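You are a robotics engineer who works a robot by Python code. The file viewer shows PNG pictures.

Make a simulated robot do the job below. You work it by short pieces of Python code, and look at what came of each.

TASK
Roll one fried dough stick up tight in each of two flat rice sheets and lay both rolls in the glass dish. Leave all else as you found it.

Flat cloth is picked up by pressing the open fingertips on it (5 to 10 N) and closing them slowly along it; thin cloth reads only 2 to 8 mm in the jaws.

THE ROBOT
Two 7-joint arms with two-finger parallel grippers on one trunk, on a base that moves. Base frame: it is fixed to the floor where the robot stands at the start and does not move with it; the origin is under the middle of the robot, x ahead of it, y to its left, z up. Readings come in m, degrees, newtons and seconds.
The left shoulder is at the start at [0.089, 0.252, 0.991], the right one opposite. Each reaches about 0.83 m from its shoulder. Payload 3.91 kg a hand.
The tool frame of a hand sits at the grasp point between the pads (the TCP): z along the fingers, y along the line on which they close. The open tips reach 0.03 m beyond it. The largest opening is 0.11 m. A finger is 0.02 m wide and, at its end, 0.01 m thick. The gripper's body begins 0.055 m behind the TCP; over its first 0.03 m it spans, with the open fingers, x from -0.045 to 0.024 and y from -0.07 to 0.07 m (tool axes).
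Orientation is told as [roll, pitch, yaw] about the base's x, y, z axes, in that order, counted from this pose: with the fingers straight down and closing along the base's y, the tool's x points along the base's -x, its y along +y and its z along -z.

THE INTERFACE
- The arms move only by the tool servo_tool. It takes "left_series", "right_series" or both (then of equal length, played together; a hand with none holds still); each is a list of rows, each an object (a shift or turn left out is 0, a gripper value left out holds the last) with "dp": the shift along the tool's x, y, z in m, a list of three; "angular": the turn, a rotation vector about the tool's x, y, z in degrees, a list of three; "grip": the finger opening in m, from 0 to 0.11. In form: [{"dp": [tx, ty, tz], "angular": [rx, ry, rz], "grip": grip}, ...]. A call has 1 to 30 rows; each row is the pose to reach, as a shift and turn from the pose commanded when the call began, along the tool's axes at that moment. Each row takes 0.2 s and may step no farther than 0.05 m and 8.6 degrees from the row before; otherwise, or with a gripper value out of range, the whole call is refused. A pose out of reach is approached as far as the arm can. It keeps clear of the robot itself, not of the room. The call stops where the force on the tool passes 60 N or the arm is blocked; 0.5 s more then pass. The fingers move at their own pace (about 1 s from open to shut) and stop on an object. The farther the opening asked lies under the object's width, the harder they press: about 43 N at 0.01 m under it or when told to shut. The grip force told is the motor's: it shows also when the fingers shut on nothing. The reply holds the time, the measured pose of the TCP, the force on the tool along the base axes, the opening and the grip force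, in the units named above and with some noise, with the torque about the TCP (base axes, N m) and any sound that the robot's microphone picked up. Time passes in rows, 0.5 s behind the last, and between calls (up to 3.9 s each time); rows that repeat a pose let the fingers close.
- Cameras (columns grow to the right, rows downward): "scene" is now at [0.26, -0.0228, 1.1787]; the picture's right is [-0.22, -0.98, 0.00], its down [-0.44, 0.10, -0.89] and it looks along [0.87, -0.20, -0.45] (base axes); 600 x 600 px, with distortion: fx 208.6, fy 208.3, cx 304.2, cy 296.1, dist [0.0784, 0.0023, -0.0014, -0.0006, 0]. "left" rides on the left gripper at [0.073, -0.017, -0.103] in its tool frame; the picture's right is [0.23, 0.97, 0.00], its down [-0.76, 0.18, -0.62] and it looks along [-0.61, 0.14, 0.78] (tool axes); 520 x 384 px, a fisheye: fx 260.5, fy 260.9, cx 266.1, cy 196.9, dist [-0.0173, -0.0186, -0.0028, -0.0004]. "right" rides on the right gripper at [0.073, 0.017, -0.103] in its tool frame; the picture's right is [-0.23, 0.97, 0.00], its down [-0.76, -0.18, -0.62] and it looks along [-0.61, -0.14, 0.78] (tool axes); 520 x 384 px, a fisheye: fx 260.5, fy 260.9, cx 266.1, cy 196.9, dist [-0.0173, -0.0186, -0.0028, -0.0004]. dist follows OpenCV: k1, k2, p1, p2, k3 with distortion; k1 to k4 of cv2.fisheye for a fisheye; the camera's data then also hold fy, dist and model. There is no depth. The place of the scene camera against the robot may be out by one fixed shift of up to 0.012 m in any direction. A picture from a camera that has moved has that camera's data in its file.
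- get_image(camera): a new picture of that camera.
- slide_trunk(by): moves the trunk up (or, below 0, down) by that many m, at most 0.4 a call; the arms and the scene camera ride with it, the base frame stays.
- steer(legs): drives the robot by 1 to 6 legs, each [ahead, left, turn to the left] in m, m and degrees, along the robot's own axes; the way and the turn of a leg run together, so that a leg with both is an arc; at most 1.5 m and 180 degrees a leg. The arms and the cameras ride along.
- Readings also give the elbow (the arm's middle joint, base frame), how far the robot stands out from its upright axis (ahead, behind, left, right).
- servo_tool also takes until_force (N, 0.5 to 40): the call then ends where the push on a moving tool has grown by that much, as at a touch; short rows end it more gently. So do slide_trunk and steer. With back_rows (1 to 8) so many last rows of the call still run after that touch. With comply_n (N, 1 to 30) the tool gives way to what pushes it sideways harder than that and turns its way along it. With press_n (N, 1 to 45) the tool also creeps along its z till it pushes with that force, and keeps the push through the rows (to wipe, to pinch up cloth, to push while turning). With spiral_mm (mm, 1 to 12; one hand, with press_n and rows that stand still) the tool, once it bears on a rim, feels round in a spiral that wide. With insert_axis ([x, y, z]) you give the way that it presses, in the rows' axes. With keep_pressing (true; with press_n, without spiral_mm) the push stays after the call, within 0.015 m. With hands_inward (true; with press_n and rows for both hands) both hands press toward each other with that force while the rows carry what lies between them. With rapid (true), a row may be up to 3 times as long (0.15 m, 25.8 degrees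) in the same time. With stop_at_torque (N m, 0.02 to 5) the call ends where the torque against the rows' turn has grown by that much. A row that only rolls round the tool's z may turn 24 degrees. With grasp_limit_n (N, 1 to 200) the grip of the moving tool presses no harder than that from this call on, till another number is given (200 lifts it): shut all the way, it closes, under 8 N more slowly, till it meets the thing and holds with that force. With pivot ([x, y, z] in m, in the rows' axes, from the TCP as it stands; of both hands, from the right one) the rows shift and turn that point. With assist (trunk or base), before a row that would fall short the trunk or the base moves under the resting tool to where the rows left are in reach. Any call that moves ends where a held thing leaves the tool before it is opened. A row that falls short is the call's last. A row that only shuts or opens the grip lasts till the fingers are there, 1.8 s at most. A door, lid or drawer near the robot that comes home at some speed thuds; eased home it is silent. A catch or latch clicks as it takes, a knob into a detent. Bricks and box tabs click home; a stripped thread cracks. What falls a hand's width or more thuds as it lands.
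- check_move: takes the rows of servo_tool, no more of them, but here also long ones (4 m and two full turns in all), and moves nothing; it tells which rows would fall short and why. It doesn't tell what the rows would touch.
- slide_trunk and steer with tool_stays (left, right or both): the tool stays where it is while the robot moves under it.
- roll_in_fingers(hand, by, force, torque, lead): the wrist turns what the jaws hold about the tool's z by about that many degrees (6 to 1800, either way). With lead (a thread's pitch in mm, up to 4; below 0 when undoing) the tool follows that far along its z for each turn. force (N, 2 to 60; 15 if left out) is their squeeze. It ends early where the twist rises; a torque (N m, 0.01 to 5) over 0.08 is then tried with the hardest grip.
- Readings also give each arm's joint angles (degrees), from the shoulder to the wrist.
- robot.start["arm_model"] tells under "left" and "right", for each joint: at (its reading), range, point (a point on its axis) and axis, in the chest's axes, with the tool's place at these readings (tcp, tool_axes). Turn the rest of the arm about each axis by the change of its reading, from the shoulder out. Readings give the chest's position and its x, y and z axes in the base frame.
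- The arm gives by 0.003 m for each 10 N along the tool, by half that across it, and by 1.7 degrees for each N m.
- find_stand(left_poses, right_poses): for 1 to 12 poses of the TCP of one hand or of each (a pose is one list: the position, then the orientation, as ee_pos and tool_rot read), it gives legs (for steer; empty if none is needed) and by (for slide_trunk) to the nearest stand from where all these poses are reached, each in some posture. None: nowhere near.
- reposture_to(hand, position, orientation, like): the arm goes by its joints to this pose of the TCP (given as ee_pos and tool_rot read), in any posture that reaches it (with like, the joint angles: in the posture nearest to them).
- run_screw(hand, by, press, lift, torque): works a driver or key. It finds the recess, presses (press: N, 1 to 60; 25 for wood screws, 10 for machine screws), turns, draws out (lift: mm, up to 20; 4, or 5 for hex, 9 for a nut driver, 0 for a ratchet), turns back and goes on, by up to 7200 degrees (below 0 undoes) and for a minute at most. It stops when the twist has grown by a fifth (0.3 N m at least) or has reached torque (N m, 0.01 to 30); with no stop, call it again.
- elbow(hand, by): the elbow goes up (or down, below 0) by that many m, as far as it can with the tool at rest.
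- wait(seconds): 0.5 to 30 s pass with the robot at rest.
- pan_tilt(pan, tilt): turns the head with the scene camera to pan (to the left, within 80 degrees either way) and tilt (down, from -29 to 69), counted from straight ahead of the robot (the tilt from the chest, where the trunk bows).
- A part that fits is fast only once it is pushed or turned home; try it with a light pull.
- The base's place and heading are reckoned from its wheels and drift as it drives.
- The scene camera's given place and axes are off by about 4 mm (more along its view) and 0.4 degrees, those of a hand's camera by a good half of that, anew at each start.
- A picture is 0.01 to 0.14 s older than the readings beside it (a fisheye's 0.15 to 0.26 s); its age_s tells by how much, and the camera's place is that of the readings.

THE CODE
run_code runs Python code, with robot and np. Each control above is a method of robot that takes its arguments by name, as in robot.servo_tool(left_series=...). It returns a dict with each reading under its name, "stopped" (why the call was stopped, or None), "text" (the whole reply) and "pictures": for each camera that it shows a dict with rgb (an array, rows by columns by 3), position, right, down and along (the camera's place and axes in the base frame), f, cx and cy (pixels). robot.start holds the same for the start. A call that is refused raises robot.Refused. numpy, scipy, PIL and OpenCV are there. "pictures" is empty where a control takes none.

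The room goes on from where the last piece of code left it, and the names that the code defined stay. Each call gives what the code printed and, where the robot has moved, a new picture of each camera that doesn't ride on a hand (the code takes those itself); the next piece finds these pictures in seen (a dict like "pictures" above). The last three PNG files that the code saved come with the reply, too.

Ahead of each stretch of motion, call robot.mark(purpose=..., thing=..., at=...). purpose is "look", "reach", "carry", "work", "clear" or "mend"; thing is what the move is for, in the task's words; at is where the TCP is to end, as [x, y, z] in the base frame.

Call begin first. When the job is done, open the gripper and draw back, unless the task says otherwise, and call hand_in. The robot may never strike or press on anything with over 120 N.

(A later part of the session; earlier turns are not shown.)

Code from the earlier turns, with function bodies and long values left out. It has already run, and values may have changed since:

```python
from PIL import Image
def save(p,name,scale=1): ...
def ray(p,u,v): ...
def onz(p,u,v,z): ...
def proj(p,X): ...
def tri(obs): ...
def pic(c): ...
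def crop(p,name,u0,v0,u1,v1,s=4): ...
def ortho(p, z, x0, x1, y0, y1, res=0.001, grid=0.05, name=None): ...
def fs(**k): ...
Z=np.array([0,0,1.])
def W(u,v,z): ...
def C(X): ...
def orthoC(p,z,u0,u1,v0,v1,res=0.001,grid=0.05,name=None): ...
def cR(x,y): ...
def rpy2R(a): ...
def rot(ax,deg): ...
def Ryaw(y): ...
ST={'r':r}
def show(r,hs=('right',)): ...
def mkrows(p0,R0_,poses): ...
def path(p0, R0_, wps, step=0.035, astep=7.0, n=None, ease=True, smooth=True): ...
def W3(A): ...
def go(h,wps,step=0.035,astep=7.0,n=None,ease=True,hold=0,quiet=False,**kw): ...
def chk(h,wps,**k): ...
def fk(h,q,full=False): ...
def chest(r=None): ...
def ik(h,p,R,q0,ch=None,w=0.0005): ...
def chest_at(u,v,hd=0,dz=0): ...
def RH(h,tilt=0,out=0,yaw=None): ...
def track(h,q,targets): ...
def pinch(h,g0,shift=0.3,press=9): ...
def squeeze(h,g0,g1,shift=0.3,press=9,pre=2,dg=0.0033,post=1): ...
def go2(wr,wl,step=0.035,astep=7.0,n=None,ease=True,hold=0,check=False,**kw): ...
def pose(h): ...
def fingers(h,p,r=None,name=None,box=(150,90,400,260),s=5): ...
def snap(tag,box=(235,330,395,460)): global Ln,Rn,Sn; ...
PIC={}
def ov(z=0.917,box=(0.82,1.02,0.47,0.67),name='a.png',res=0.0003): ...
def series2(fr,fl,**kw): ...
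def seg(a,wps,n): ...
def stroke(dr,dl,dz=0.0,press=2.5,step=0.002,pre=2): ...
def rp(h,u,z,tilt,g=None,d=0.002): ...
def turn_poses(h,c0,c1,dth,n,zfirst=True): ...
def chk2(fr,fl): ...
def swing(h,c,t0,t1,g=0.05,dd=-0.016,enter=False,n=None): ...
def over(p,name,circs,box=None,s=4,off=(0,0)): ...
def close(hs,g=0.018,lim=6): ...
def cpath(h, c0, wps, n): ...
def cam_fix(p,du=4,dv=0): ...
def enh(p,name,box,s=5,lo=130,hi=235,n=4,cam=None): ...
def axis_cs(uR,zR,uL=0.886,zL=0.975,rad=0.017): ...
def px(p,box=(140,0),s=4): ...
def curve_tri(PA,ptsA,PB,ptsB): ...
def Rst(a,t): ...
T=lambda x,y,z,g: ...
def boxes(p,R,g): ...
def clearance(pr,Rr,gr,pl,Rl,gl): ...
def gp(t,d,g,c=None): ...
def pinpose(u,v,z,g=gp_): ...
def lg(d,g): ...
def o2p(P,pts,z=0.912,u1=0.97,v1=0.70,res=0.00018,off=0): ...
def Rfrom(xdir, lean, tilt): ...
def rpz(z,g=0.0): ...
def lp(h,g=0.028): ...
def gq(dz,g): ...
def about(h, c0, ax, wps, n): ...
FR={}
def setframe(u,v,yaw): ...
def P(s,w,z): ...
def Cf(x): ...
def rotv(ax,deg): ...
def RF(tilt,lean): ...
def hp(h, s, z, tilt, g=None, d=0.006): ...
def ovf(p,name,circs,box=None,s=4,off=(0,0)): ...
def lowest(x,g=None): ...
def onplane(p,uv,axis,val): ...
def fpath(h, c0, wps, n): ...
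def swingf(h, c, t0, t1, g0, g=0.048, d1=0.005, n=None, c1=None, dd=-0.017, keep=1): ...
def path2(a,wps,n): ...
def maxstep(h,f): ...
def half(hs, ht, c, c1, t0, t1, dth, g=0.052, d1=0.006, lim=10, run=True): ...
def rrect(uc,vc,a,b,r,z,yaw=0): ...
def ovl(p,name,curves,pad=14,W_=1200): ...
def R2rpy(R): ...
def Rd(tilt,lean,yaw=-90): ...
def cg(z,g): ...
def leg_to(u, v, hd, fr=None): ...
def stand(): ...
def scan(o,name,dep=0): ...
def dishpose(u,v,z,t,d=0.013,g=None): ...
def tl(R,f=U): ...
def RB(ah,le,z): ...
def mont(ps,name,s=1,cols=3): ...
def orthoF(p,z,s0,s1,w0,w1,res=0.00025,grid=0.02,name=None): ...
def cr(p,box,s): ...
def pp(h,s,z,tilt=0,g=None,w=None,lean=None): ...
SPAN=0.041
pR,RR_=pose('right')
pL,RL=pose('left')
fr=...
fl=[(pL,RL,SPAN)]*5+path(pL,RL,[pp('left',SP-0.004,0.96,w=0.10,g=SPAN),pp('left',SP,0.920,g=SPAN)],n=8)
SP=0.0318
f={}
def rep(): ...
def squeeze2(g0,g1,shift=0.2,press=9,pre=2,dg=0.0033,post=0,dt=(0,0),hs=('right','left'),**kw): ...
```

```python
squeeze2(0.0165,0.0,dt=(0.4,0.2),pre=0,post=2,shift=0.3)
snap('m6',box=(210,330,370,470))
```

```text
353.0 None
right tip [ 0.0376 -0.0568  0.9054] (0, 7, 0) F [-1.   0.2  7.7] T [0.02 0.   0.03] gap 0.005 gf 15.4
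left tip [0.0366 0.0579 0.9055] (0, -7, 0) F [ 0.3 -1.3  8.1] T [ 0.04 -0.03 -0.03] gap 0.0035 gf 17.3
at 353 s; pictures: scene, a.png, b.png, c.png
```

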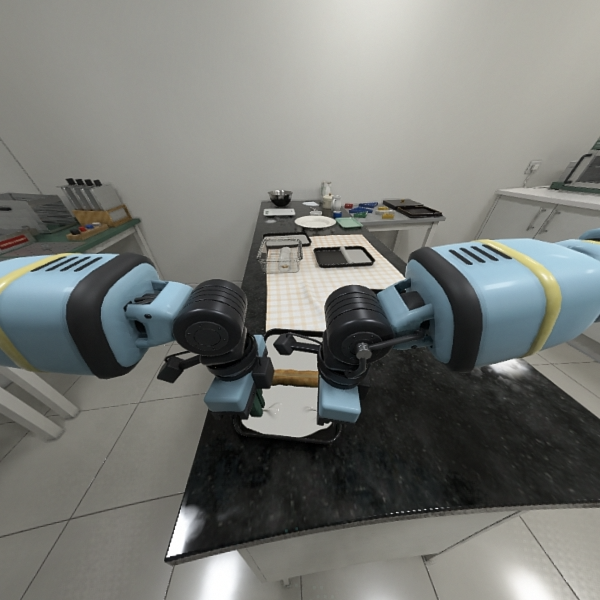

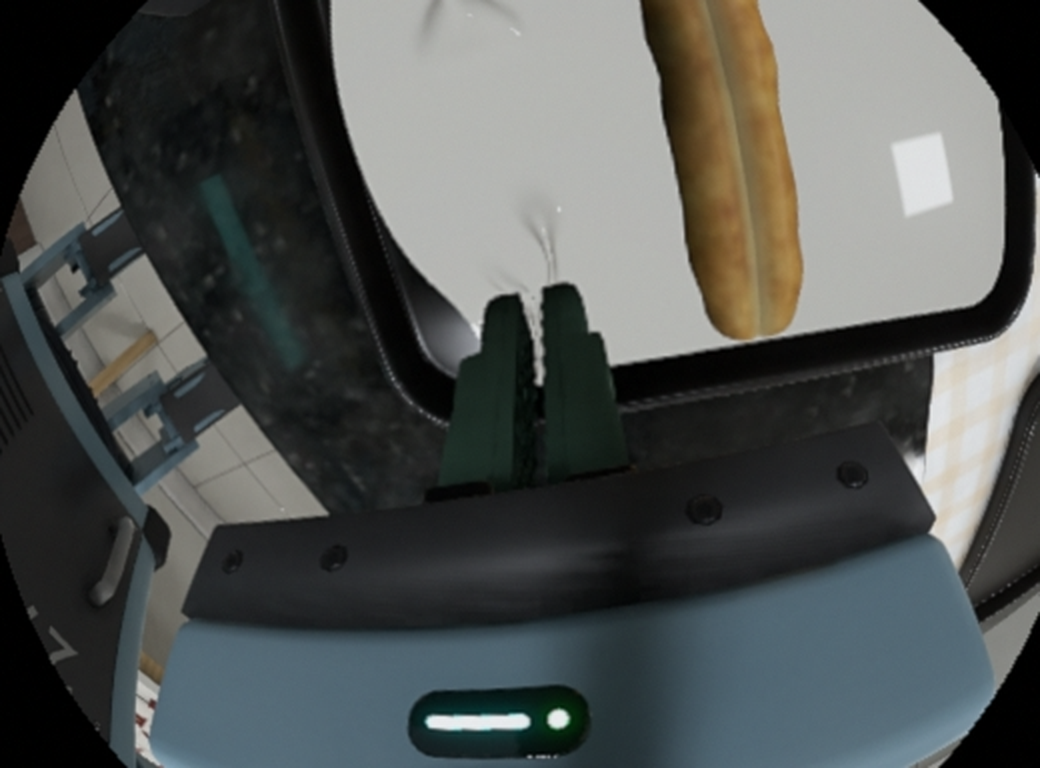

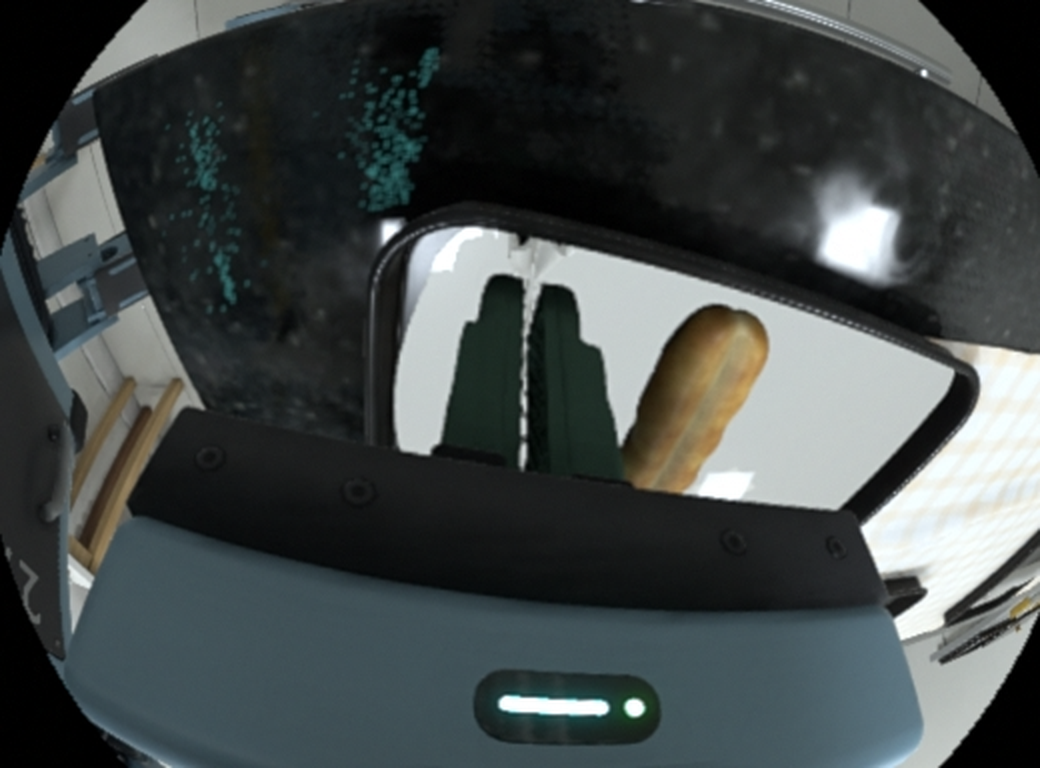

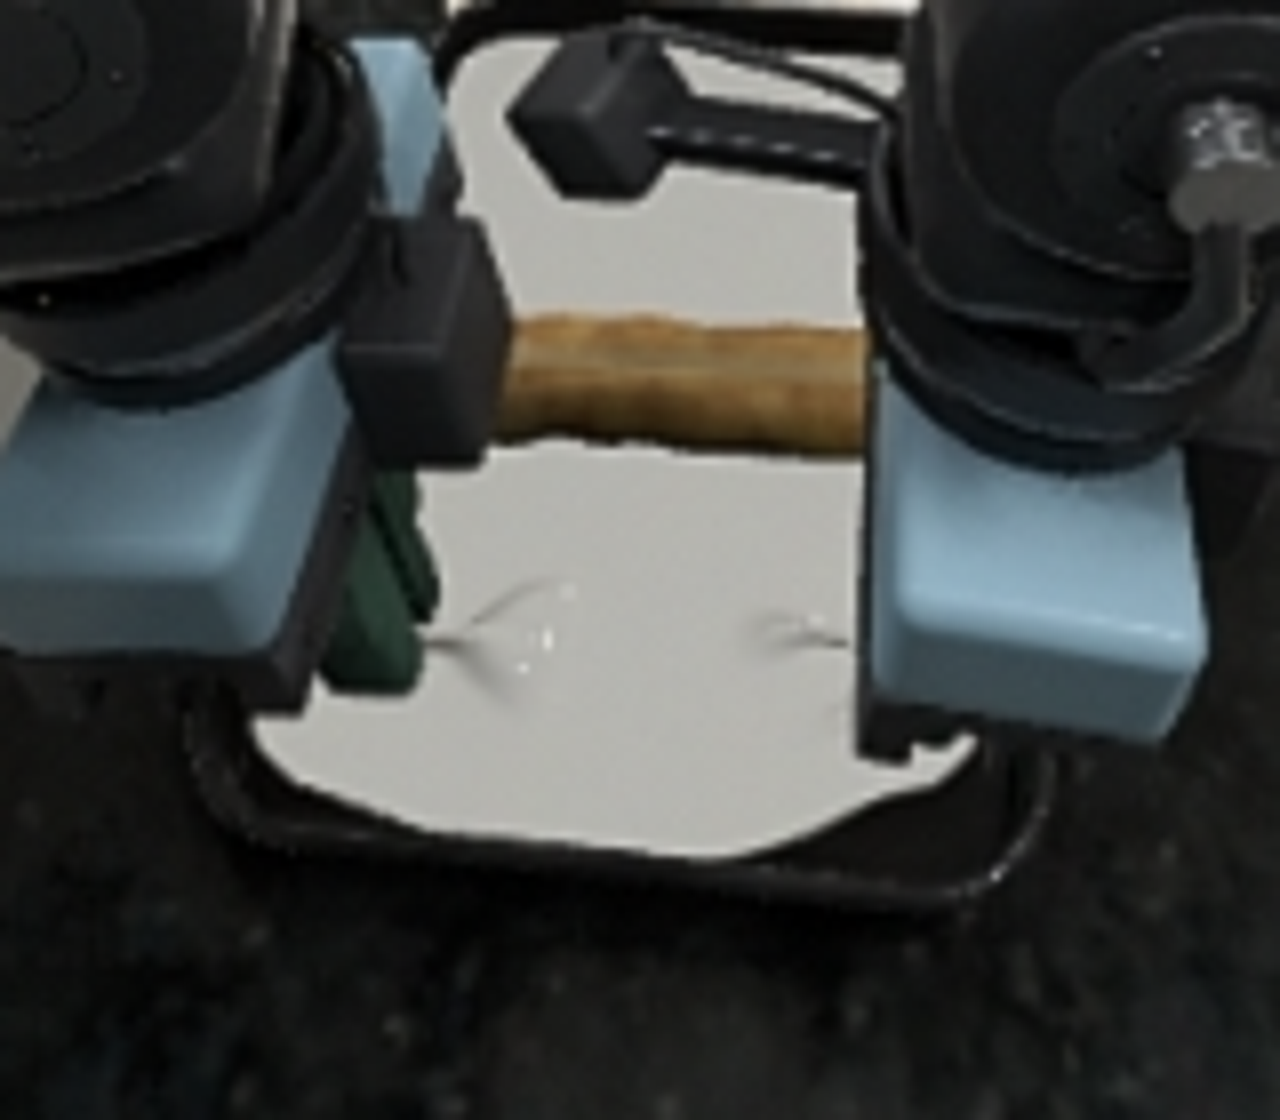

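```python
def enh2(p,box,s,lo=130,hi=235):
    a=np.array(Image.fromarray(p['rgb']).crop(box).resize(((box[2]-box[0])*s,(box[3]-box[1])*s),Image.BICUBIC)).astype(float)
    return {'rgb':np.clip((a-lo)/(hi-lo)*255,0,255).astype(np.uint8)}
K=lambda t: PIC[t if t in PIC else str(t)]
mont([enh2(K(t)[0],(150,0,400,240),2,100,225) for t in (31,32,33,34,35,36)],'a.png')
mont([enh2(K(t)[1],(150,40,400,280),2,100,235) for t in (31,32,33,34,35,36)],'b.png')
mont([enh2(K(t)[2],(255,325,365,405),5,120,235) for t in (31,32,33,34,35,36)],'c.png')
```

```text
at 353 s; pictures: a.png, b.png, c.png
```

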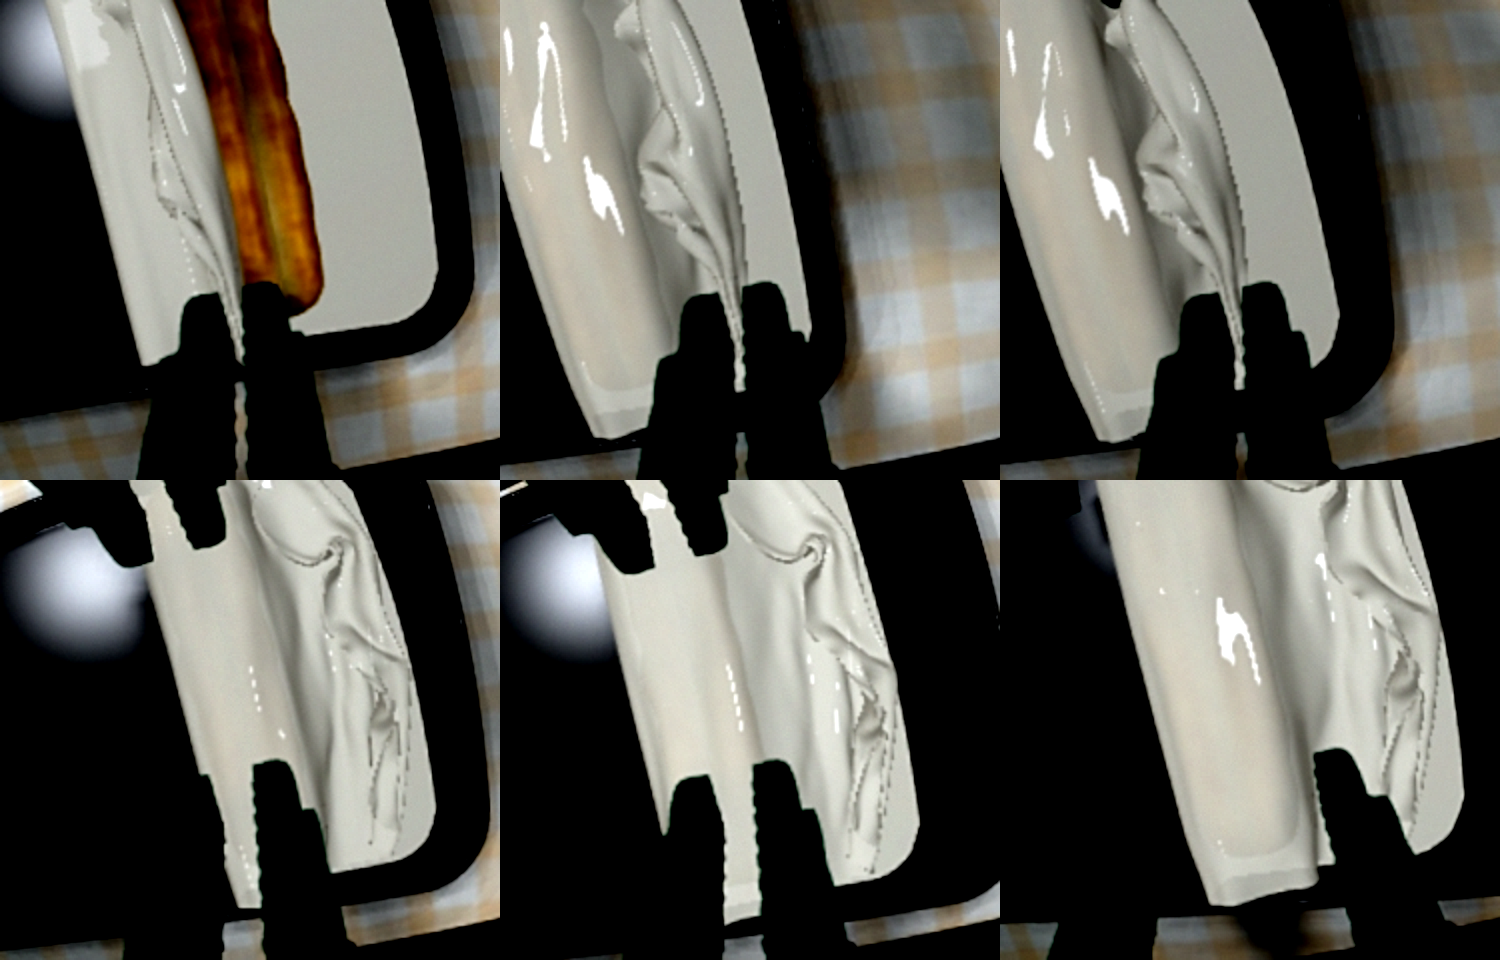

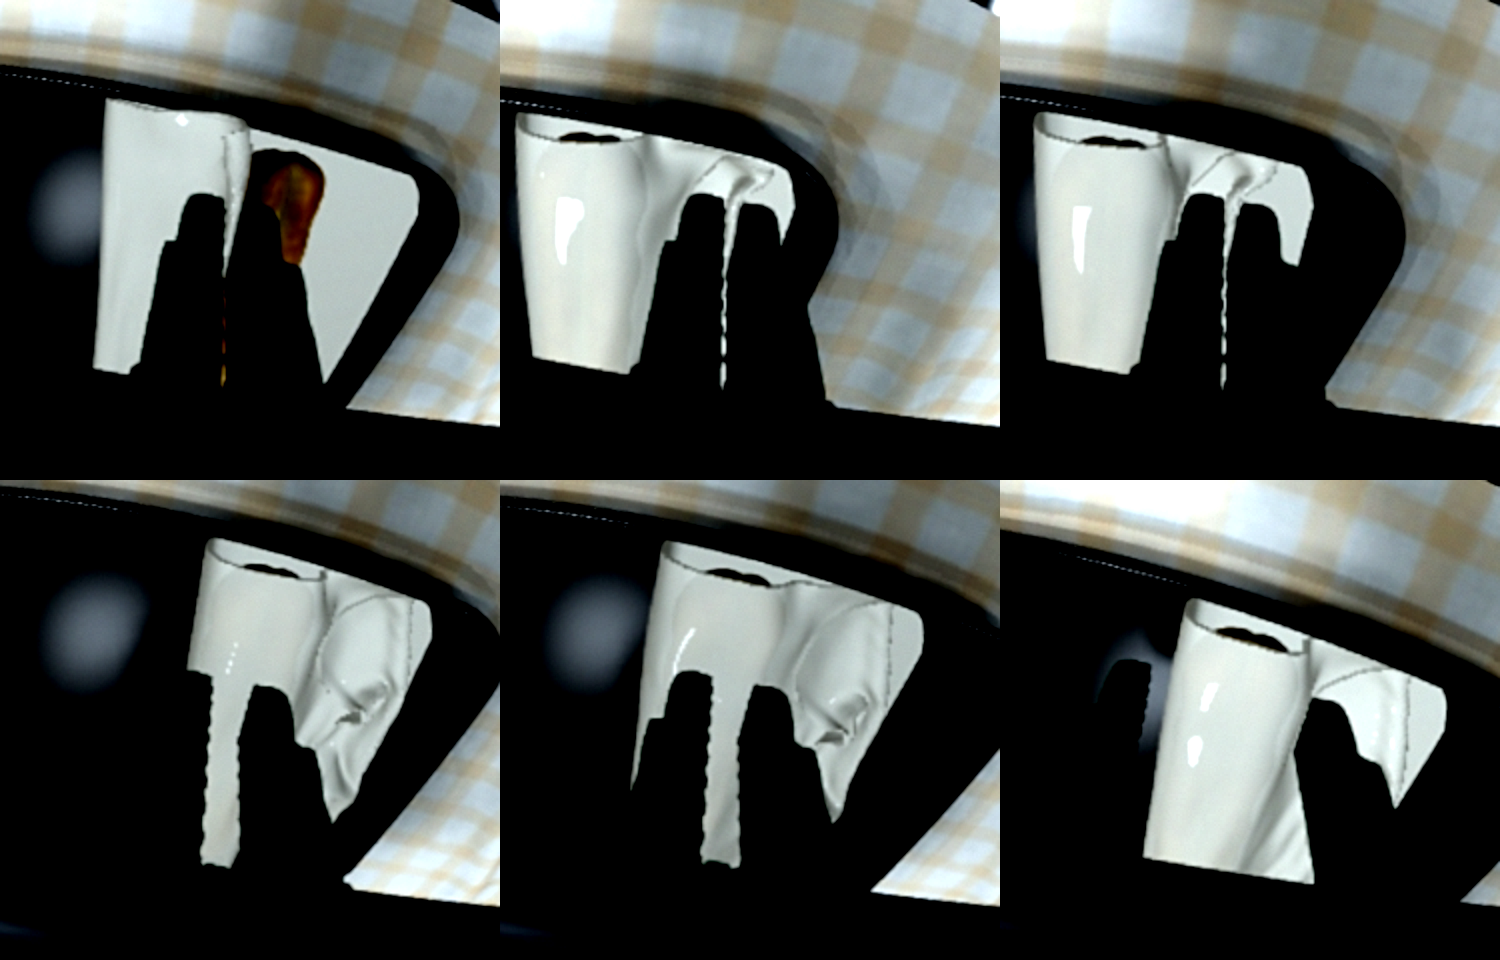

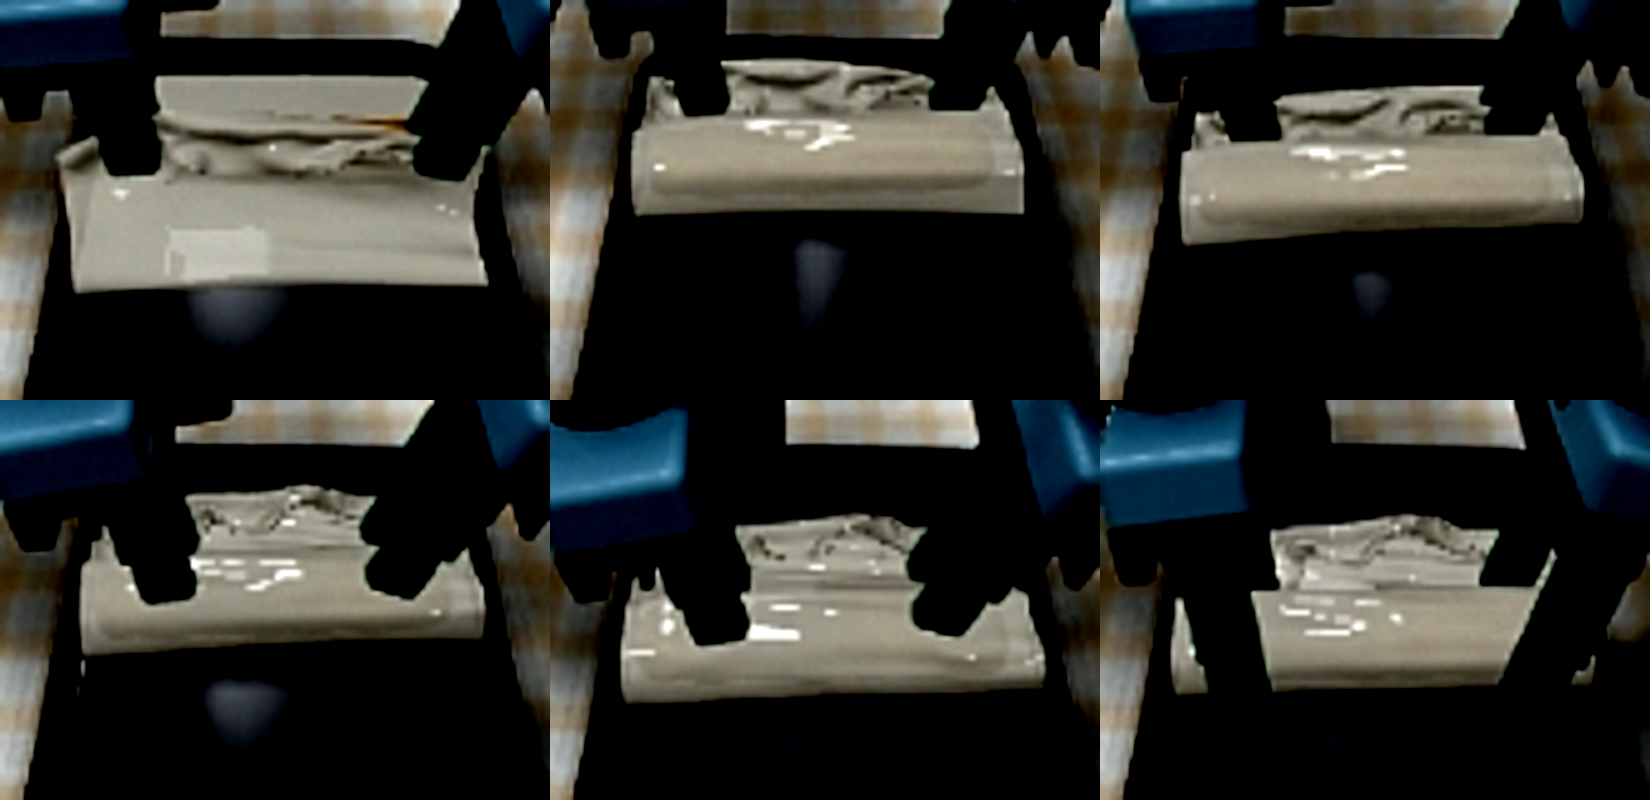

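```python
PW={'right':(-0.060,8),'left':(0.060,-7)}
wp=[(0.041,0.920,0),(0.054,0.938,8),(0.073,0.946,21),(0.094,0.943,35)]
f={}
for h in ('right','left'):
    p0,R0_=pose(h);f[h]=path(p0,R0_,[pp(h,*w_) for w_ in wp],n=13,step=0.01)
print([float(clearance(a[0],a[1],0.005,b[0],b[1],0.004)[0]) for a,b in zip(f['right'],f['left'])],maxstep('right',f['right']));chk2(f['right'],f['left'])
robot.mark(purpose='work',thing='second rice sheet (fold its edge over the dough stick)',at=f['right'][-1][0].tolist())
r=series2(f['right'],f['left']);rep()
snap('m7',box=(215,330,375,460))
```

```text
[0.0078, 0.0105, 0.0132, 0.0142, 0.0139, 0.0134, 0.0134, 0.0134, 0.0134, 0.0134, 0.0134, 0.0134, 0.0134] [0.01  4.949]
every row is in reach
t 356.2 stop=None
 right uvz [1.0799 0.7759 0.9653] rot [-35.4, 6.4, 174.2] F(uvz) [ 0.5 -0.3  0.5] T [-0.04  0.01 -0.02] gap 0.0046 gf 14.1 q [124.4, 16.2, -99.9, 73.6, -47.4, 93.3, -26.4]
 left uvz [1.2052 0.7442 0.9655] rot [-35.5, -6.0, -177.3] F(uvz) [-0.  -0.1 -0.3] T [-0.01 -0.02 -0.01] gap 0.0033 gf 16.0 q [122.9, 17.5, -98.0, 69.9, 127.5, -103.7, -38.8]
  | left joints allow a turn about the tool's z of: [140.0, -230.0]
  | right joints allow a turn about the tool's z of: [220.0, -150.0]
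  | stops so far: 1
right tip [ 0.093 -0.06   0.941] (35, 8, 0) F [0.2 0.6 0.5] T [ 0.   -0.04 -0.02] gap 0.0046 gf 14.1
left tip [0.0949 0.0614 0.9412] (35, -7, 0) F [ 0.1  0.  -0.3] T [ 0.02 -0.01 -0.01] gap 0.0033 gf 16.0
at 356 s; pictures: scene, a.png, b.png, c.png
```

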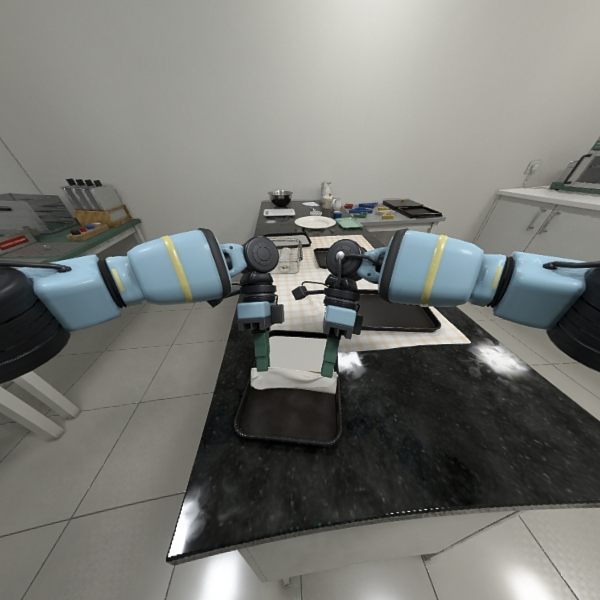

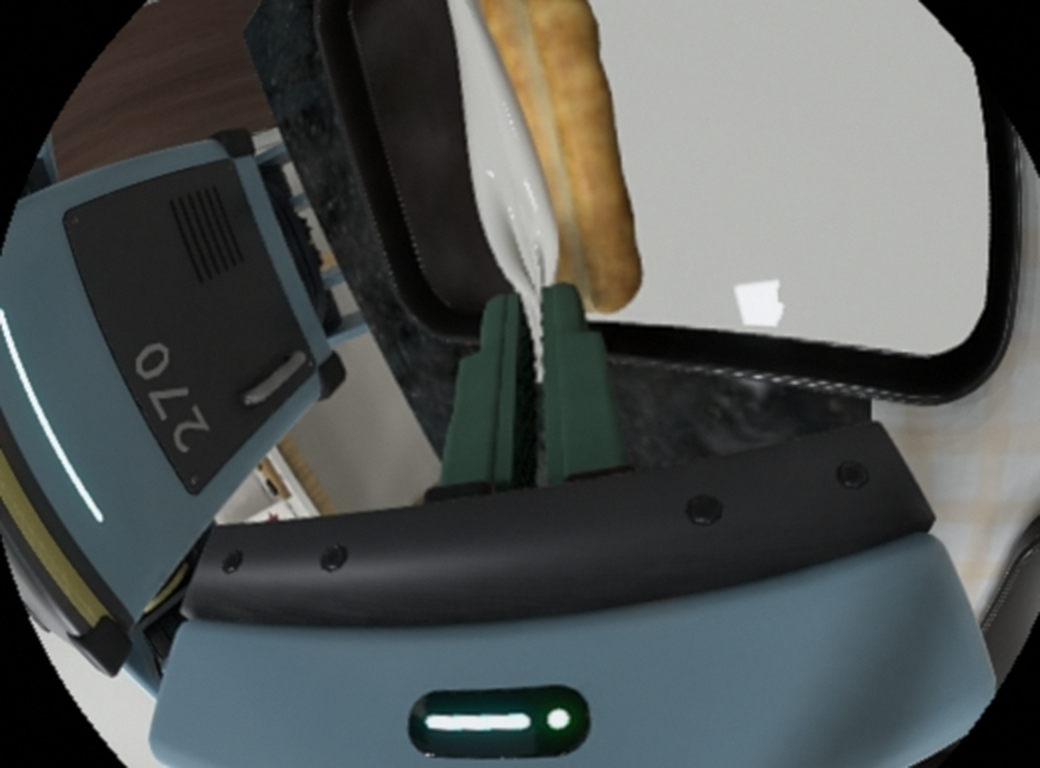

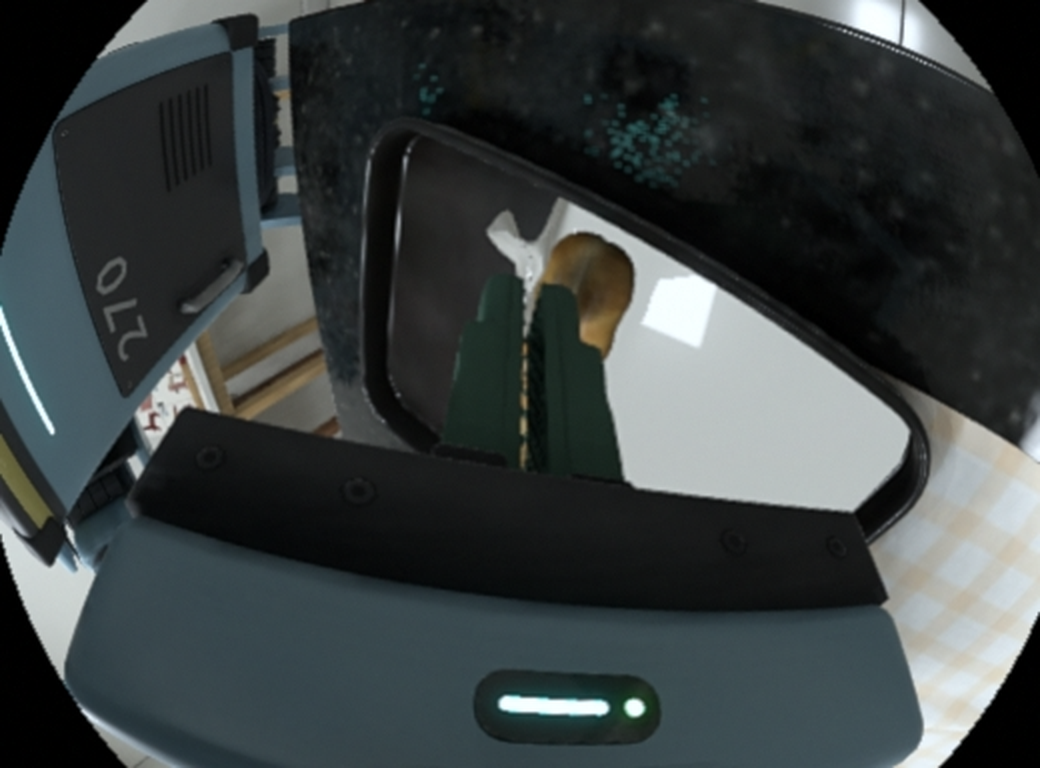

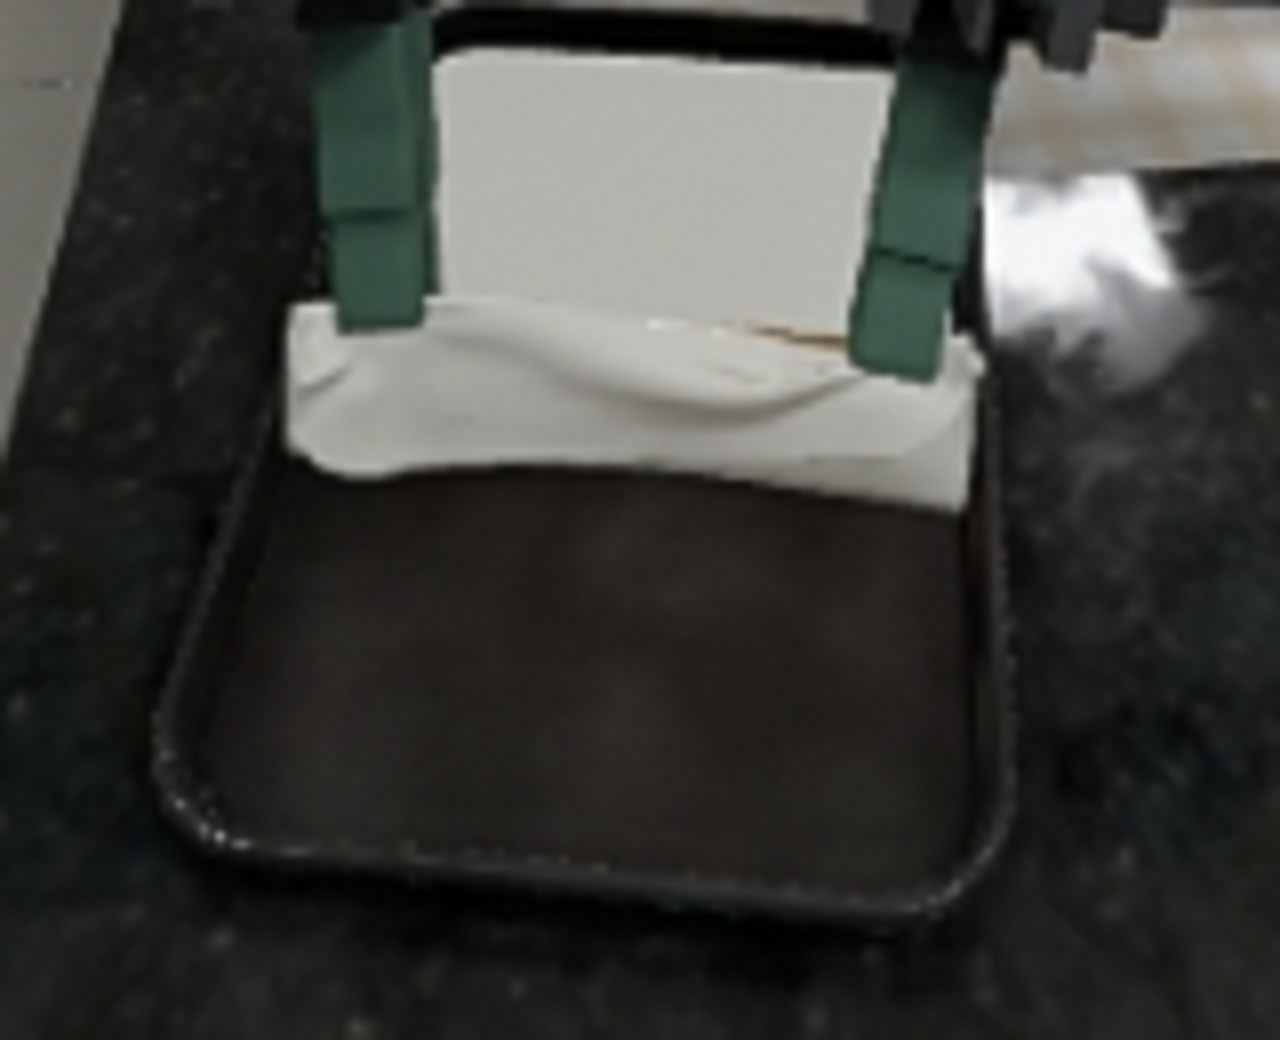

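```python
orthoF(Rn,0.918,0.03,0.24,-0.125,0.125,res=0.00025,name='a.png');orthoF(Ln,0.918,0.03,0.24,-0.125,0.125,res=0.00025,name='b.png')
mont([enh2(Sn,(240,355,350,405),12,120,235)],'c.png',cols=1)
print(Cf(Rn['position']),Cf(Ln['position']),Cf(Sn['position']))
```

```text
[ 0.1884 -0.0056  1.0475] [0.1525 0.1512 1.0518] [-0.1549 -0.0481  1.3007]
at 356 s; pictures: a.png, b.png, c.png
```

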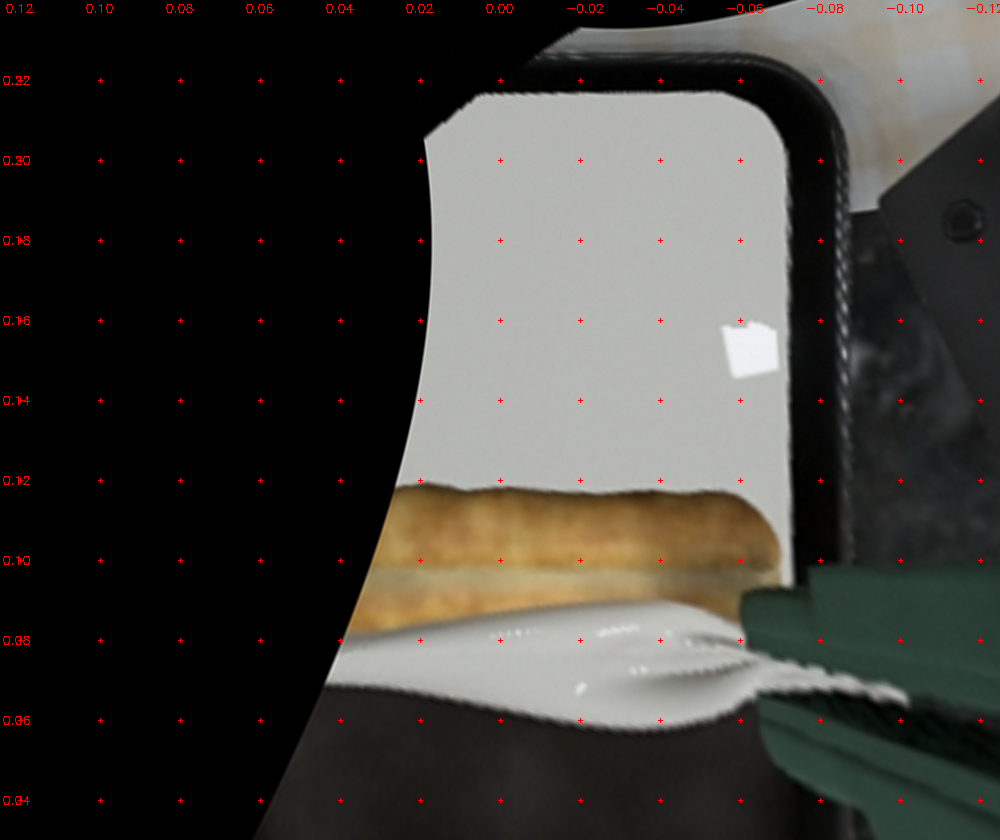

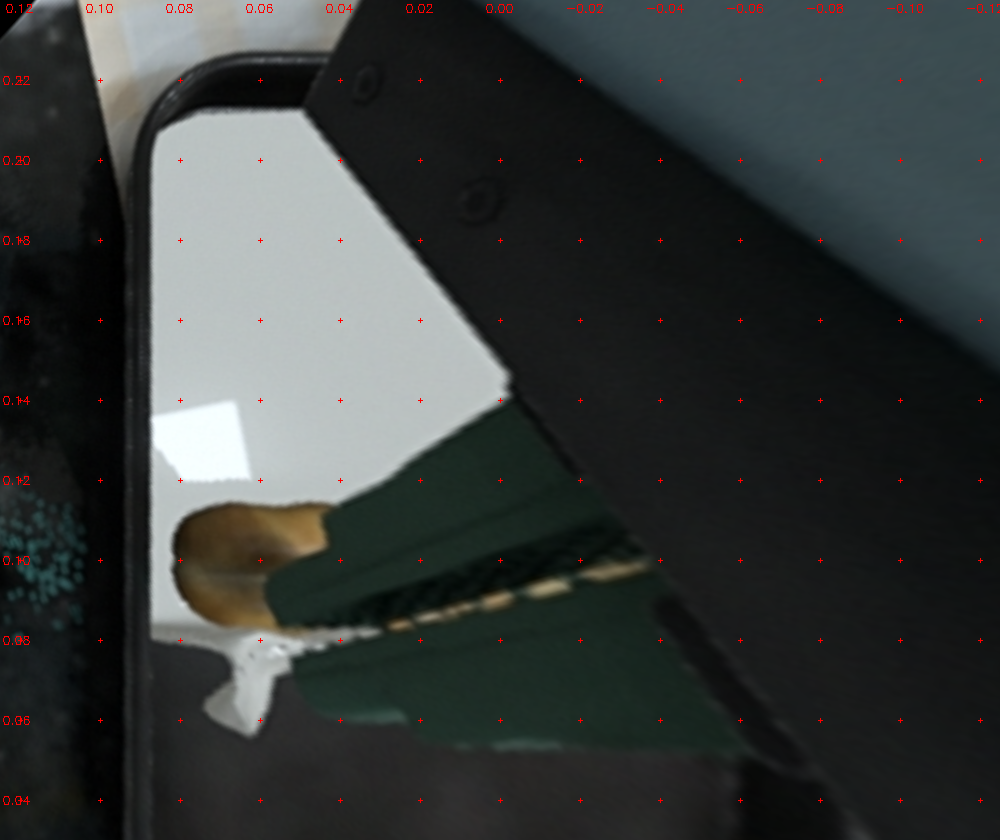

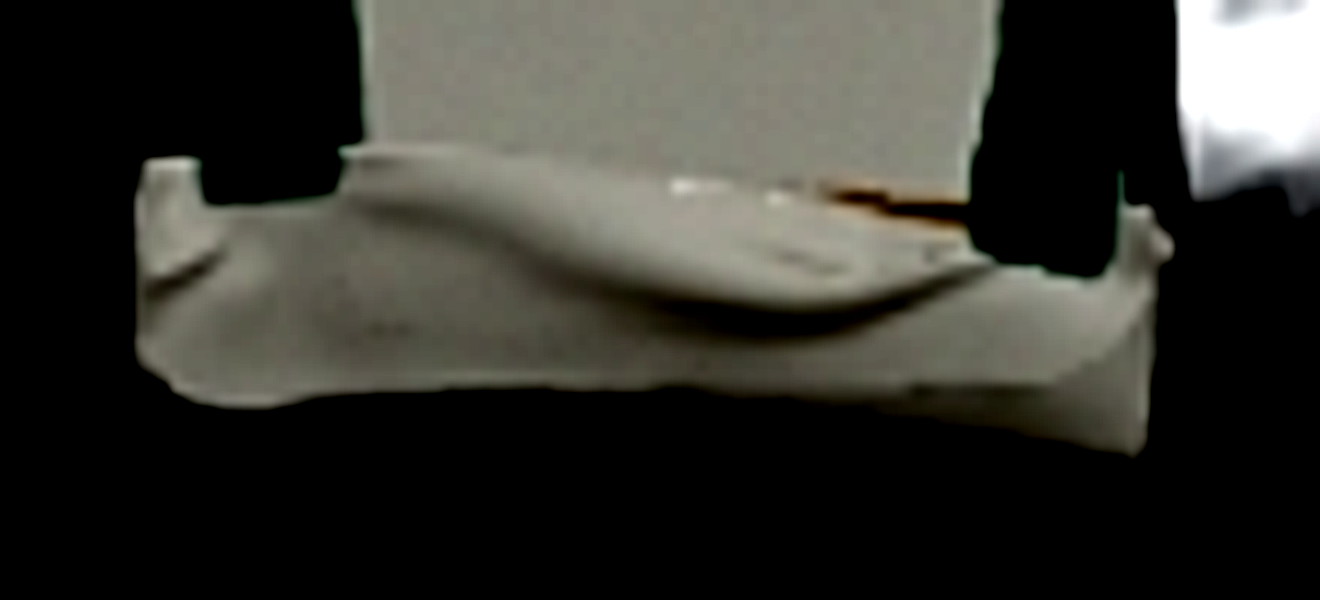

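```python
wp=[(0.110,0.9405,35),(0.122,0.937,35),(0.129,0.932,35)]
f={}
for h in ('right','left'):
    p0,R0_=pose(h);f[h]=path(p0,R0_,[pp(h,*w_) for w_ in wp],n=7,step=0.01)
chk2(f['right'],f['left'])
robot.mark(purpose='work',thing='second rice sheet (fold its edge over the dough stick)',at=f['right'][-1][0].tolist())
r=series2(f['right'],f['left']);rep()
snap('m8',box=(225,330,365,420))
```

```text
every row is in reach
t 358.0 stop=None
 right uvz [1.071  0.7409 0.9571] rot [-35.5, 6.4, 174.3] F(uvz) [-0.7 -0.   2.4] T [ 0.03 -0.03  0.  ] gap 0.0047 gf 13.3 q [123.2, 11.6, -101.2, 60.8, -47.7, 97.7, -33.5]
 left uvz [1.1951 0.7127 0.9585] rot [-35.2, -5.6, -176.8] F(uvz) [-0.8  0.1  7.2] T [ 0.05 -0.02  0.03] gap 0.0033 gf 15.4 q [122.5, 11.3, -100.0, 56.2, 126.7, -106.8, -45.7]
  | left joints allow a turn about the tool's z of: [130.0, -230.0]
  | right joints allow a turn about the tool's z of: [220.0, -140.0]
  | stops so far: 1
right tip [ 0.1291 -0.0606  0.9328] (35, 8, 0) F [ 0.2 -0.7  2.4] T [0.02 0.04 0.  ] gap 0.0047 gf 13.3
left tip [0.128  0.0589 0.9341] (35, -7, 0) F [ 0.1 -0.8  7.2] T [0.01 0.05 0.03] gap 0.0033 gf 15.4
at 360 s; pictures: scene, a.png, b.png, c.png
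```

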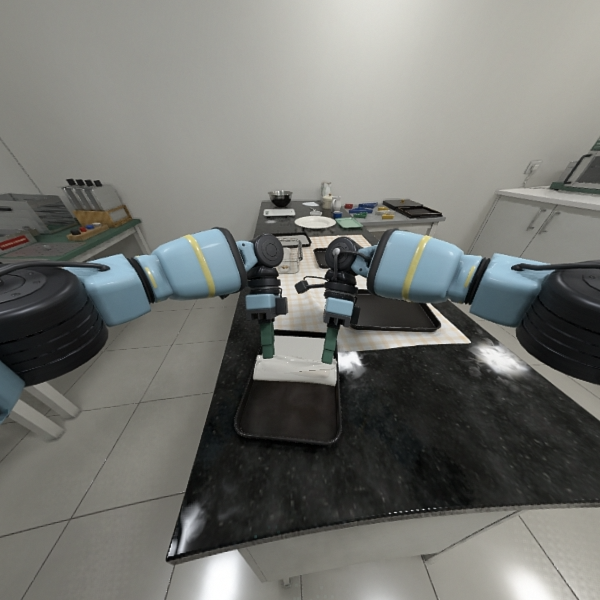

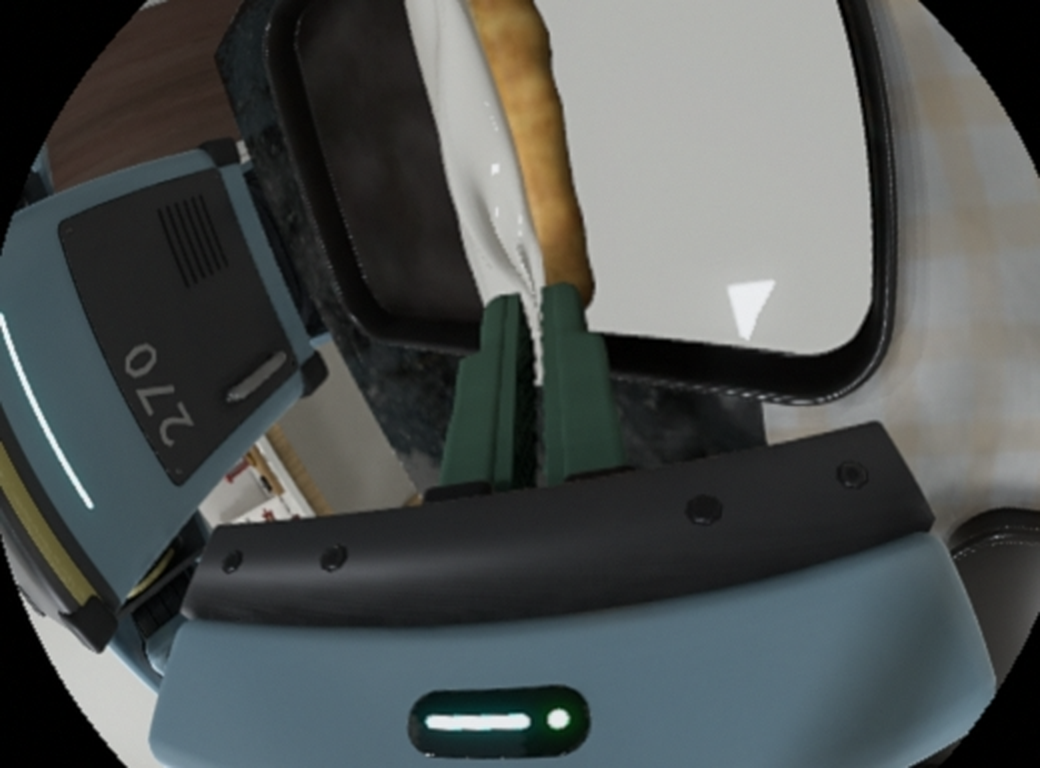

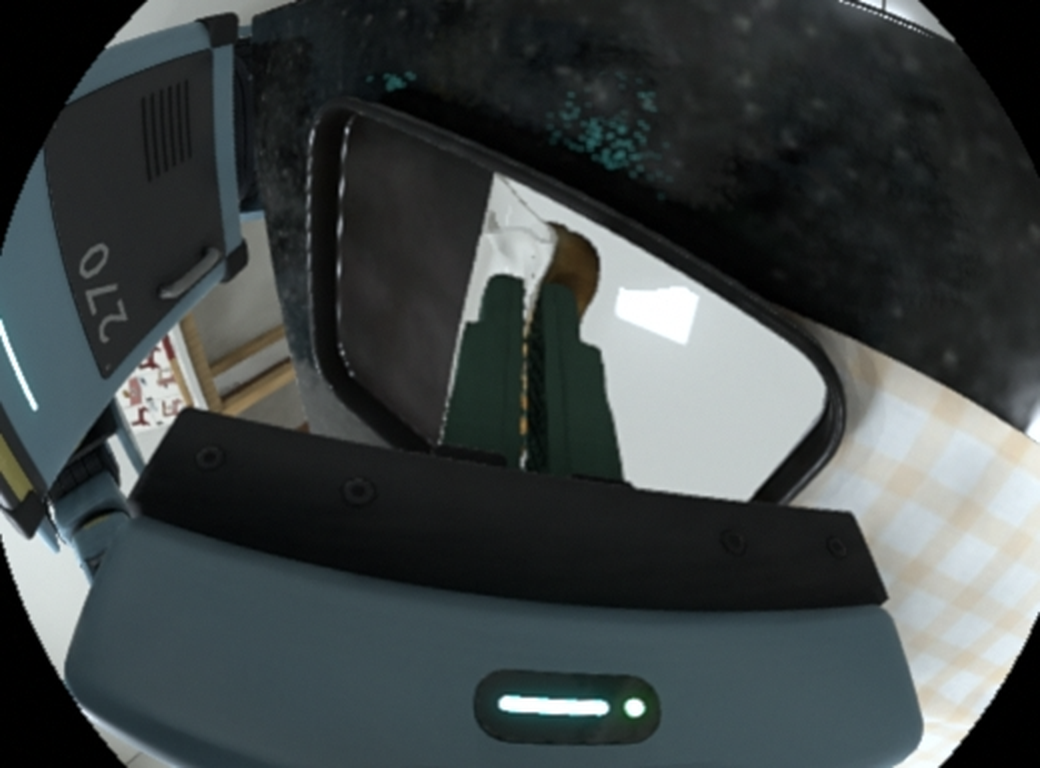

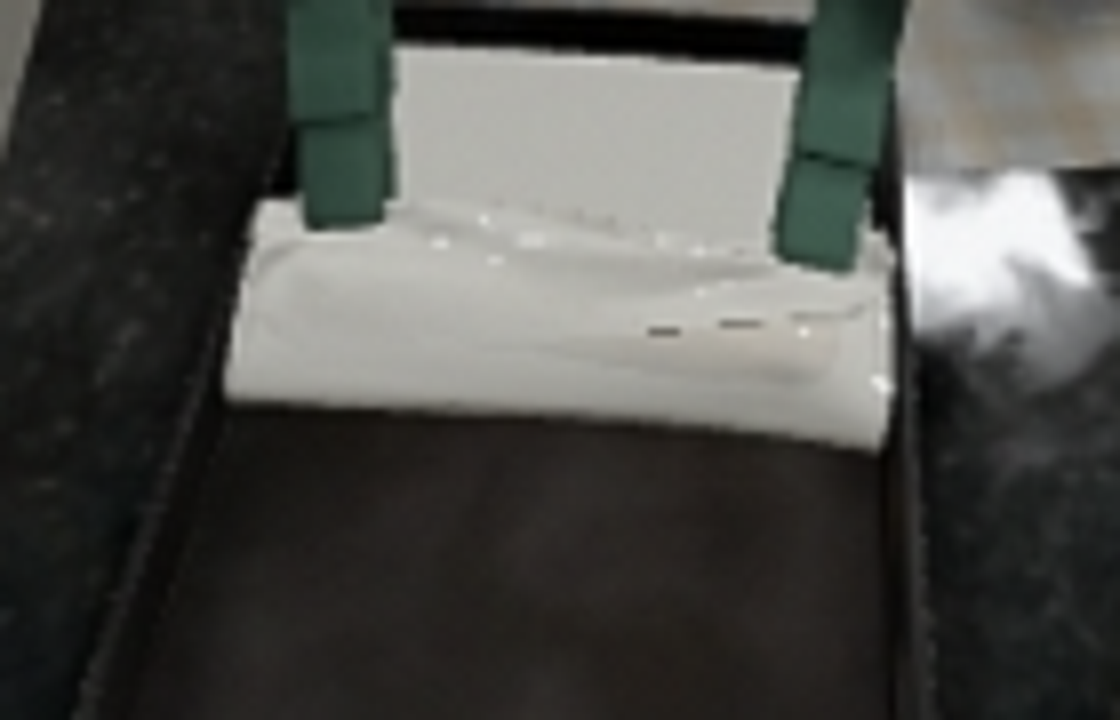

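```python
orthoF(Rn,0.918,0.05,0.24,-0.125,0.125,res=0.00025,name='a.png');orthoF(Ln,0.918,0.05,0.24,-0.125,0.125,res=0.00025,name='b.png')
mont([enh2(Sn,(245,345,345,395),12,150,225),enh2(Ln,(225,70,325,150),8,150,235)],'c.png',cols=1)
print(Cf(Rn['position']),Cf(Ln['position']),Cf(Sn['position']))
```

```text
[ 0.2248 -0.0063  1.0389] [0.1843 0.1484 1.0436] [-0.1552 -0.0481  1.3   ]
at 360 s; pictures: a.png, b.png, c.png
```

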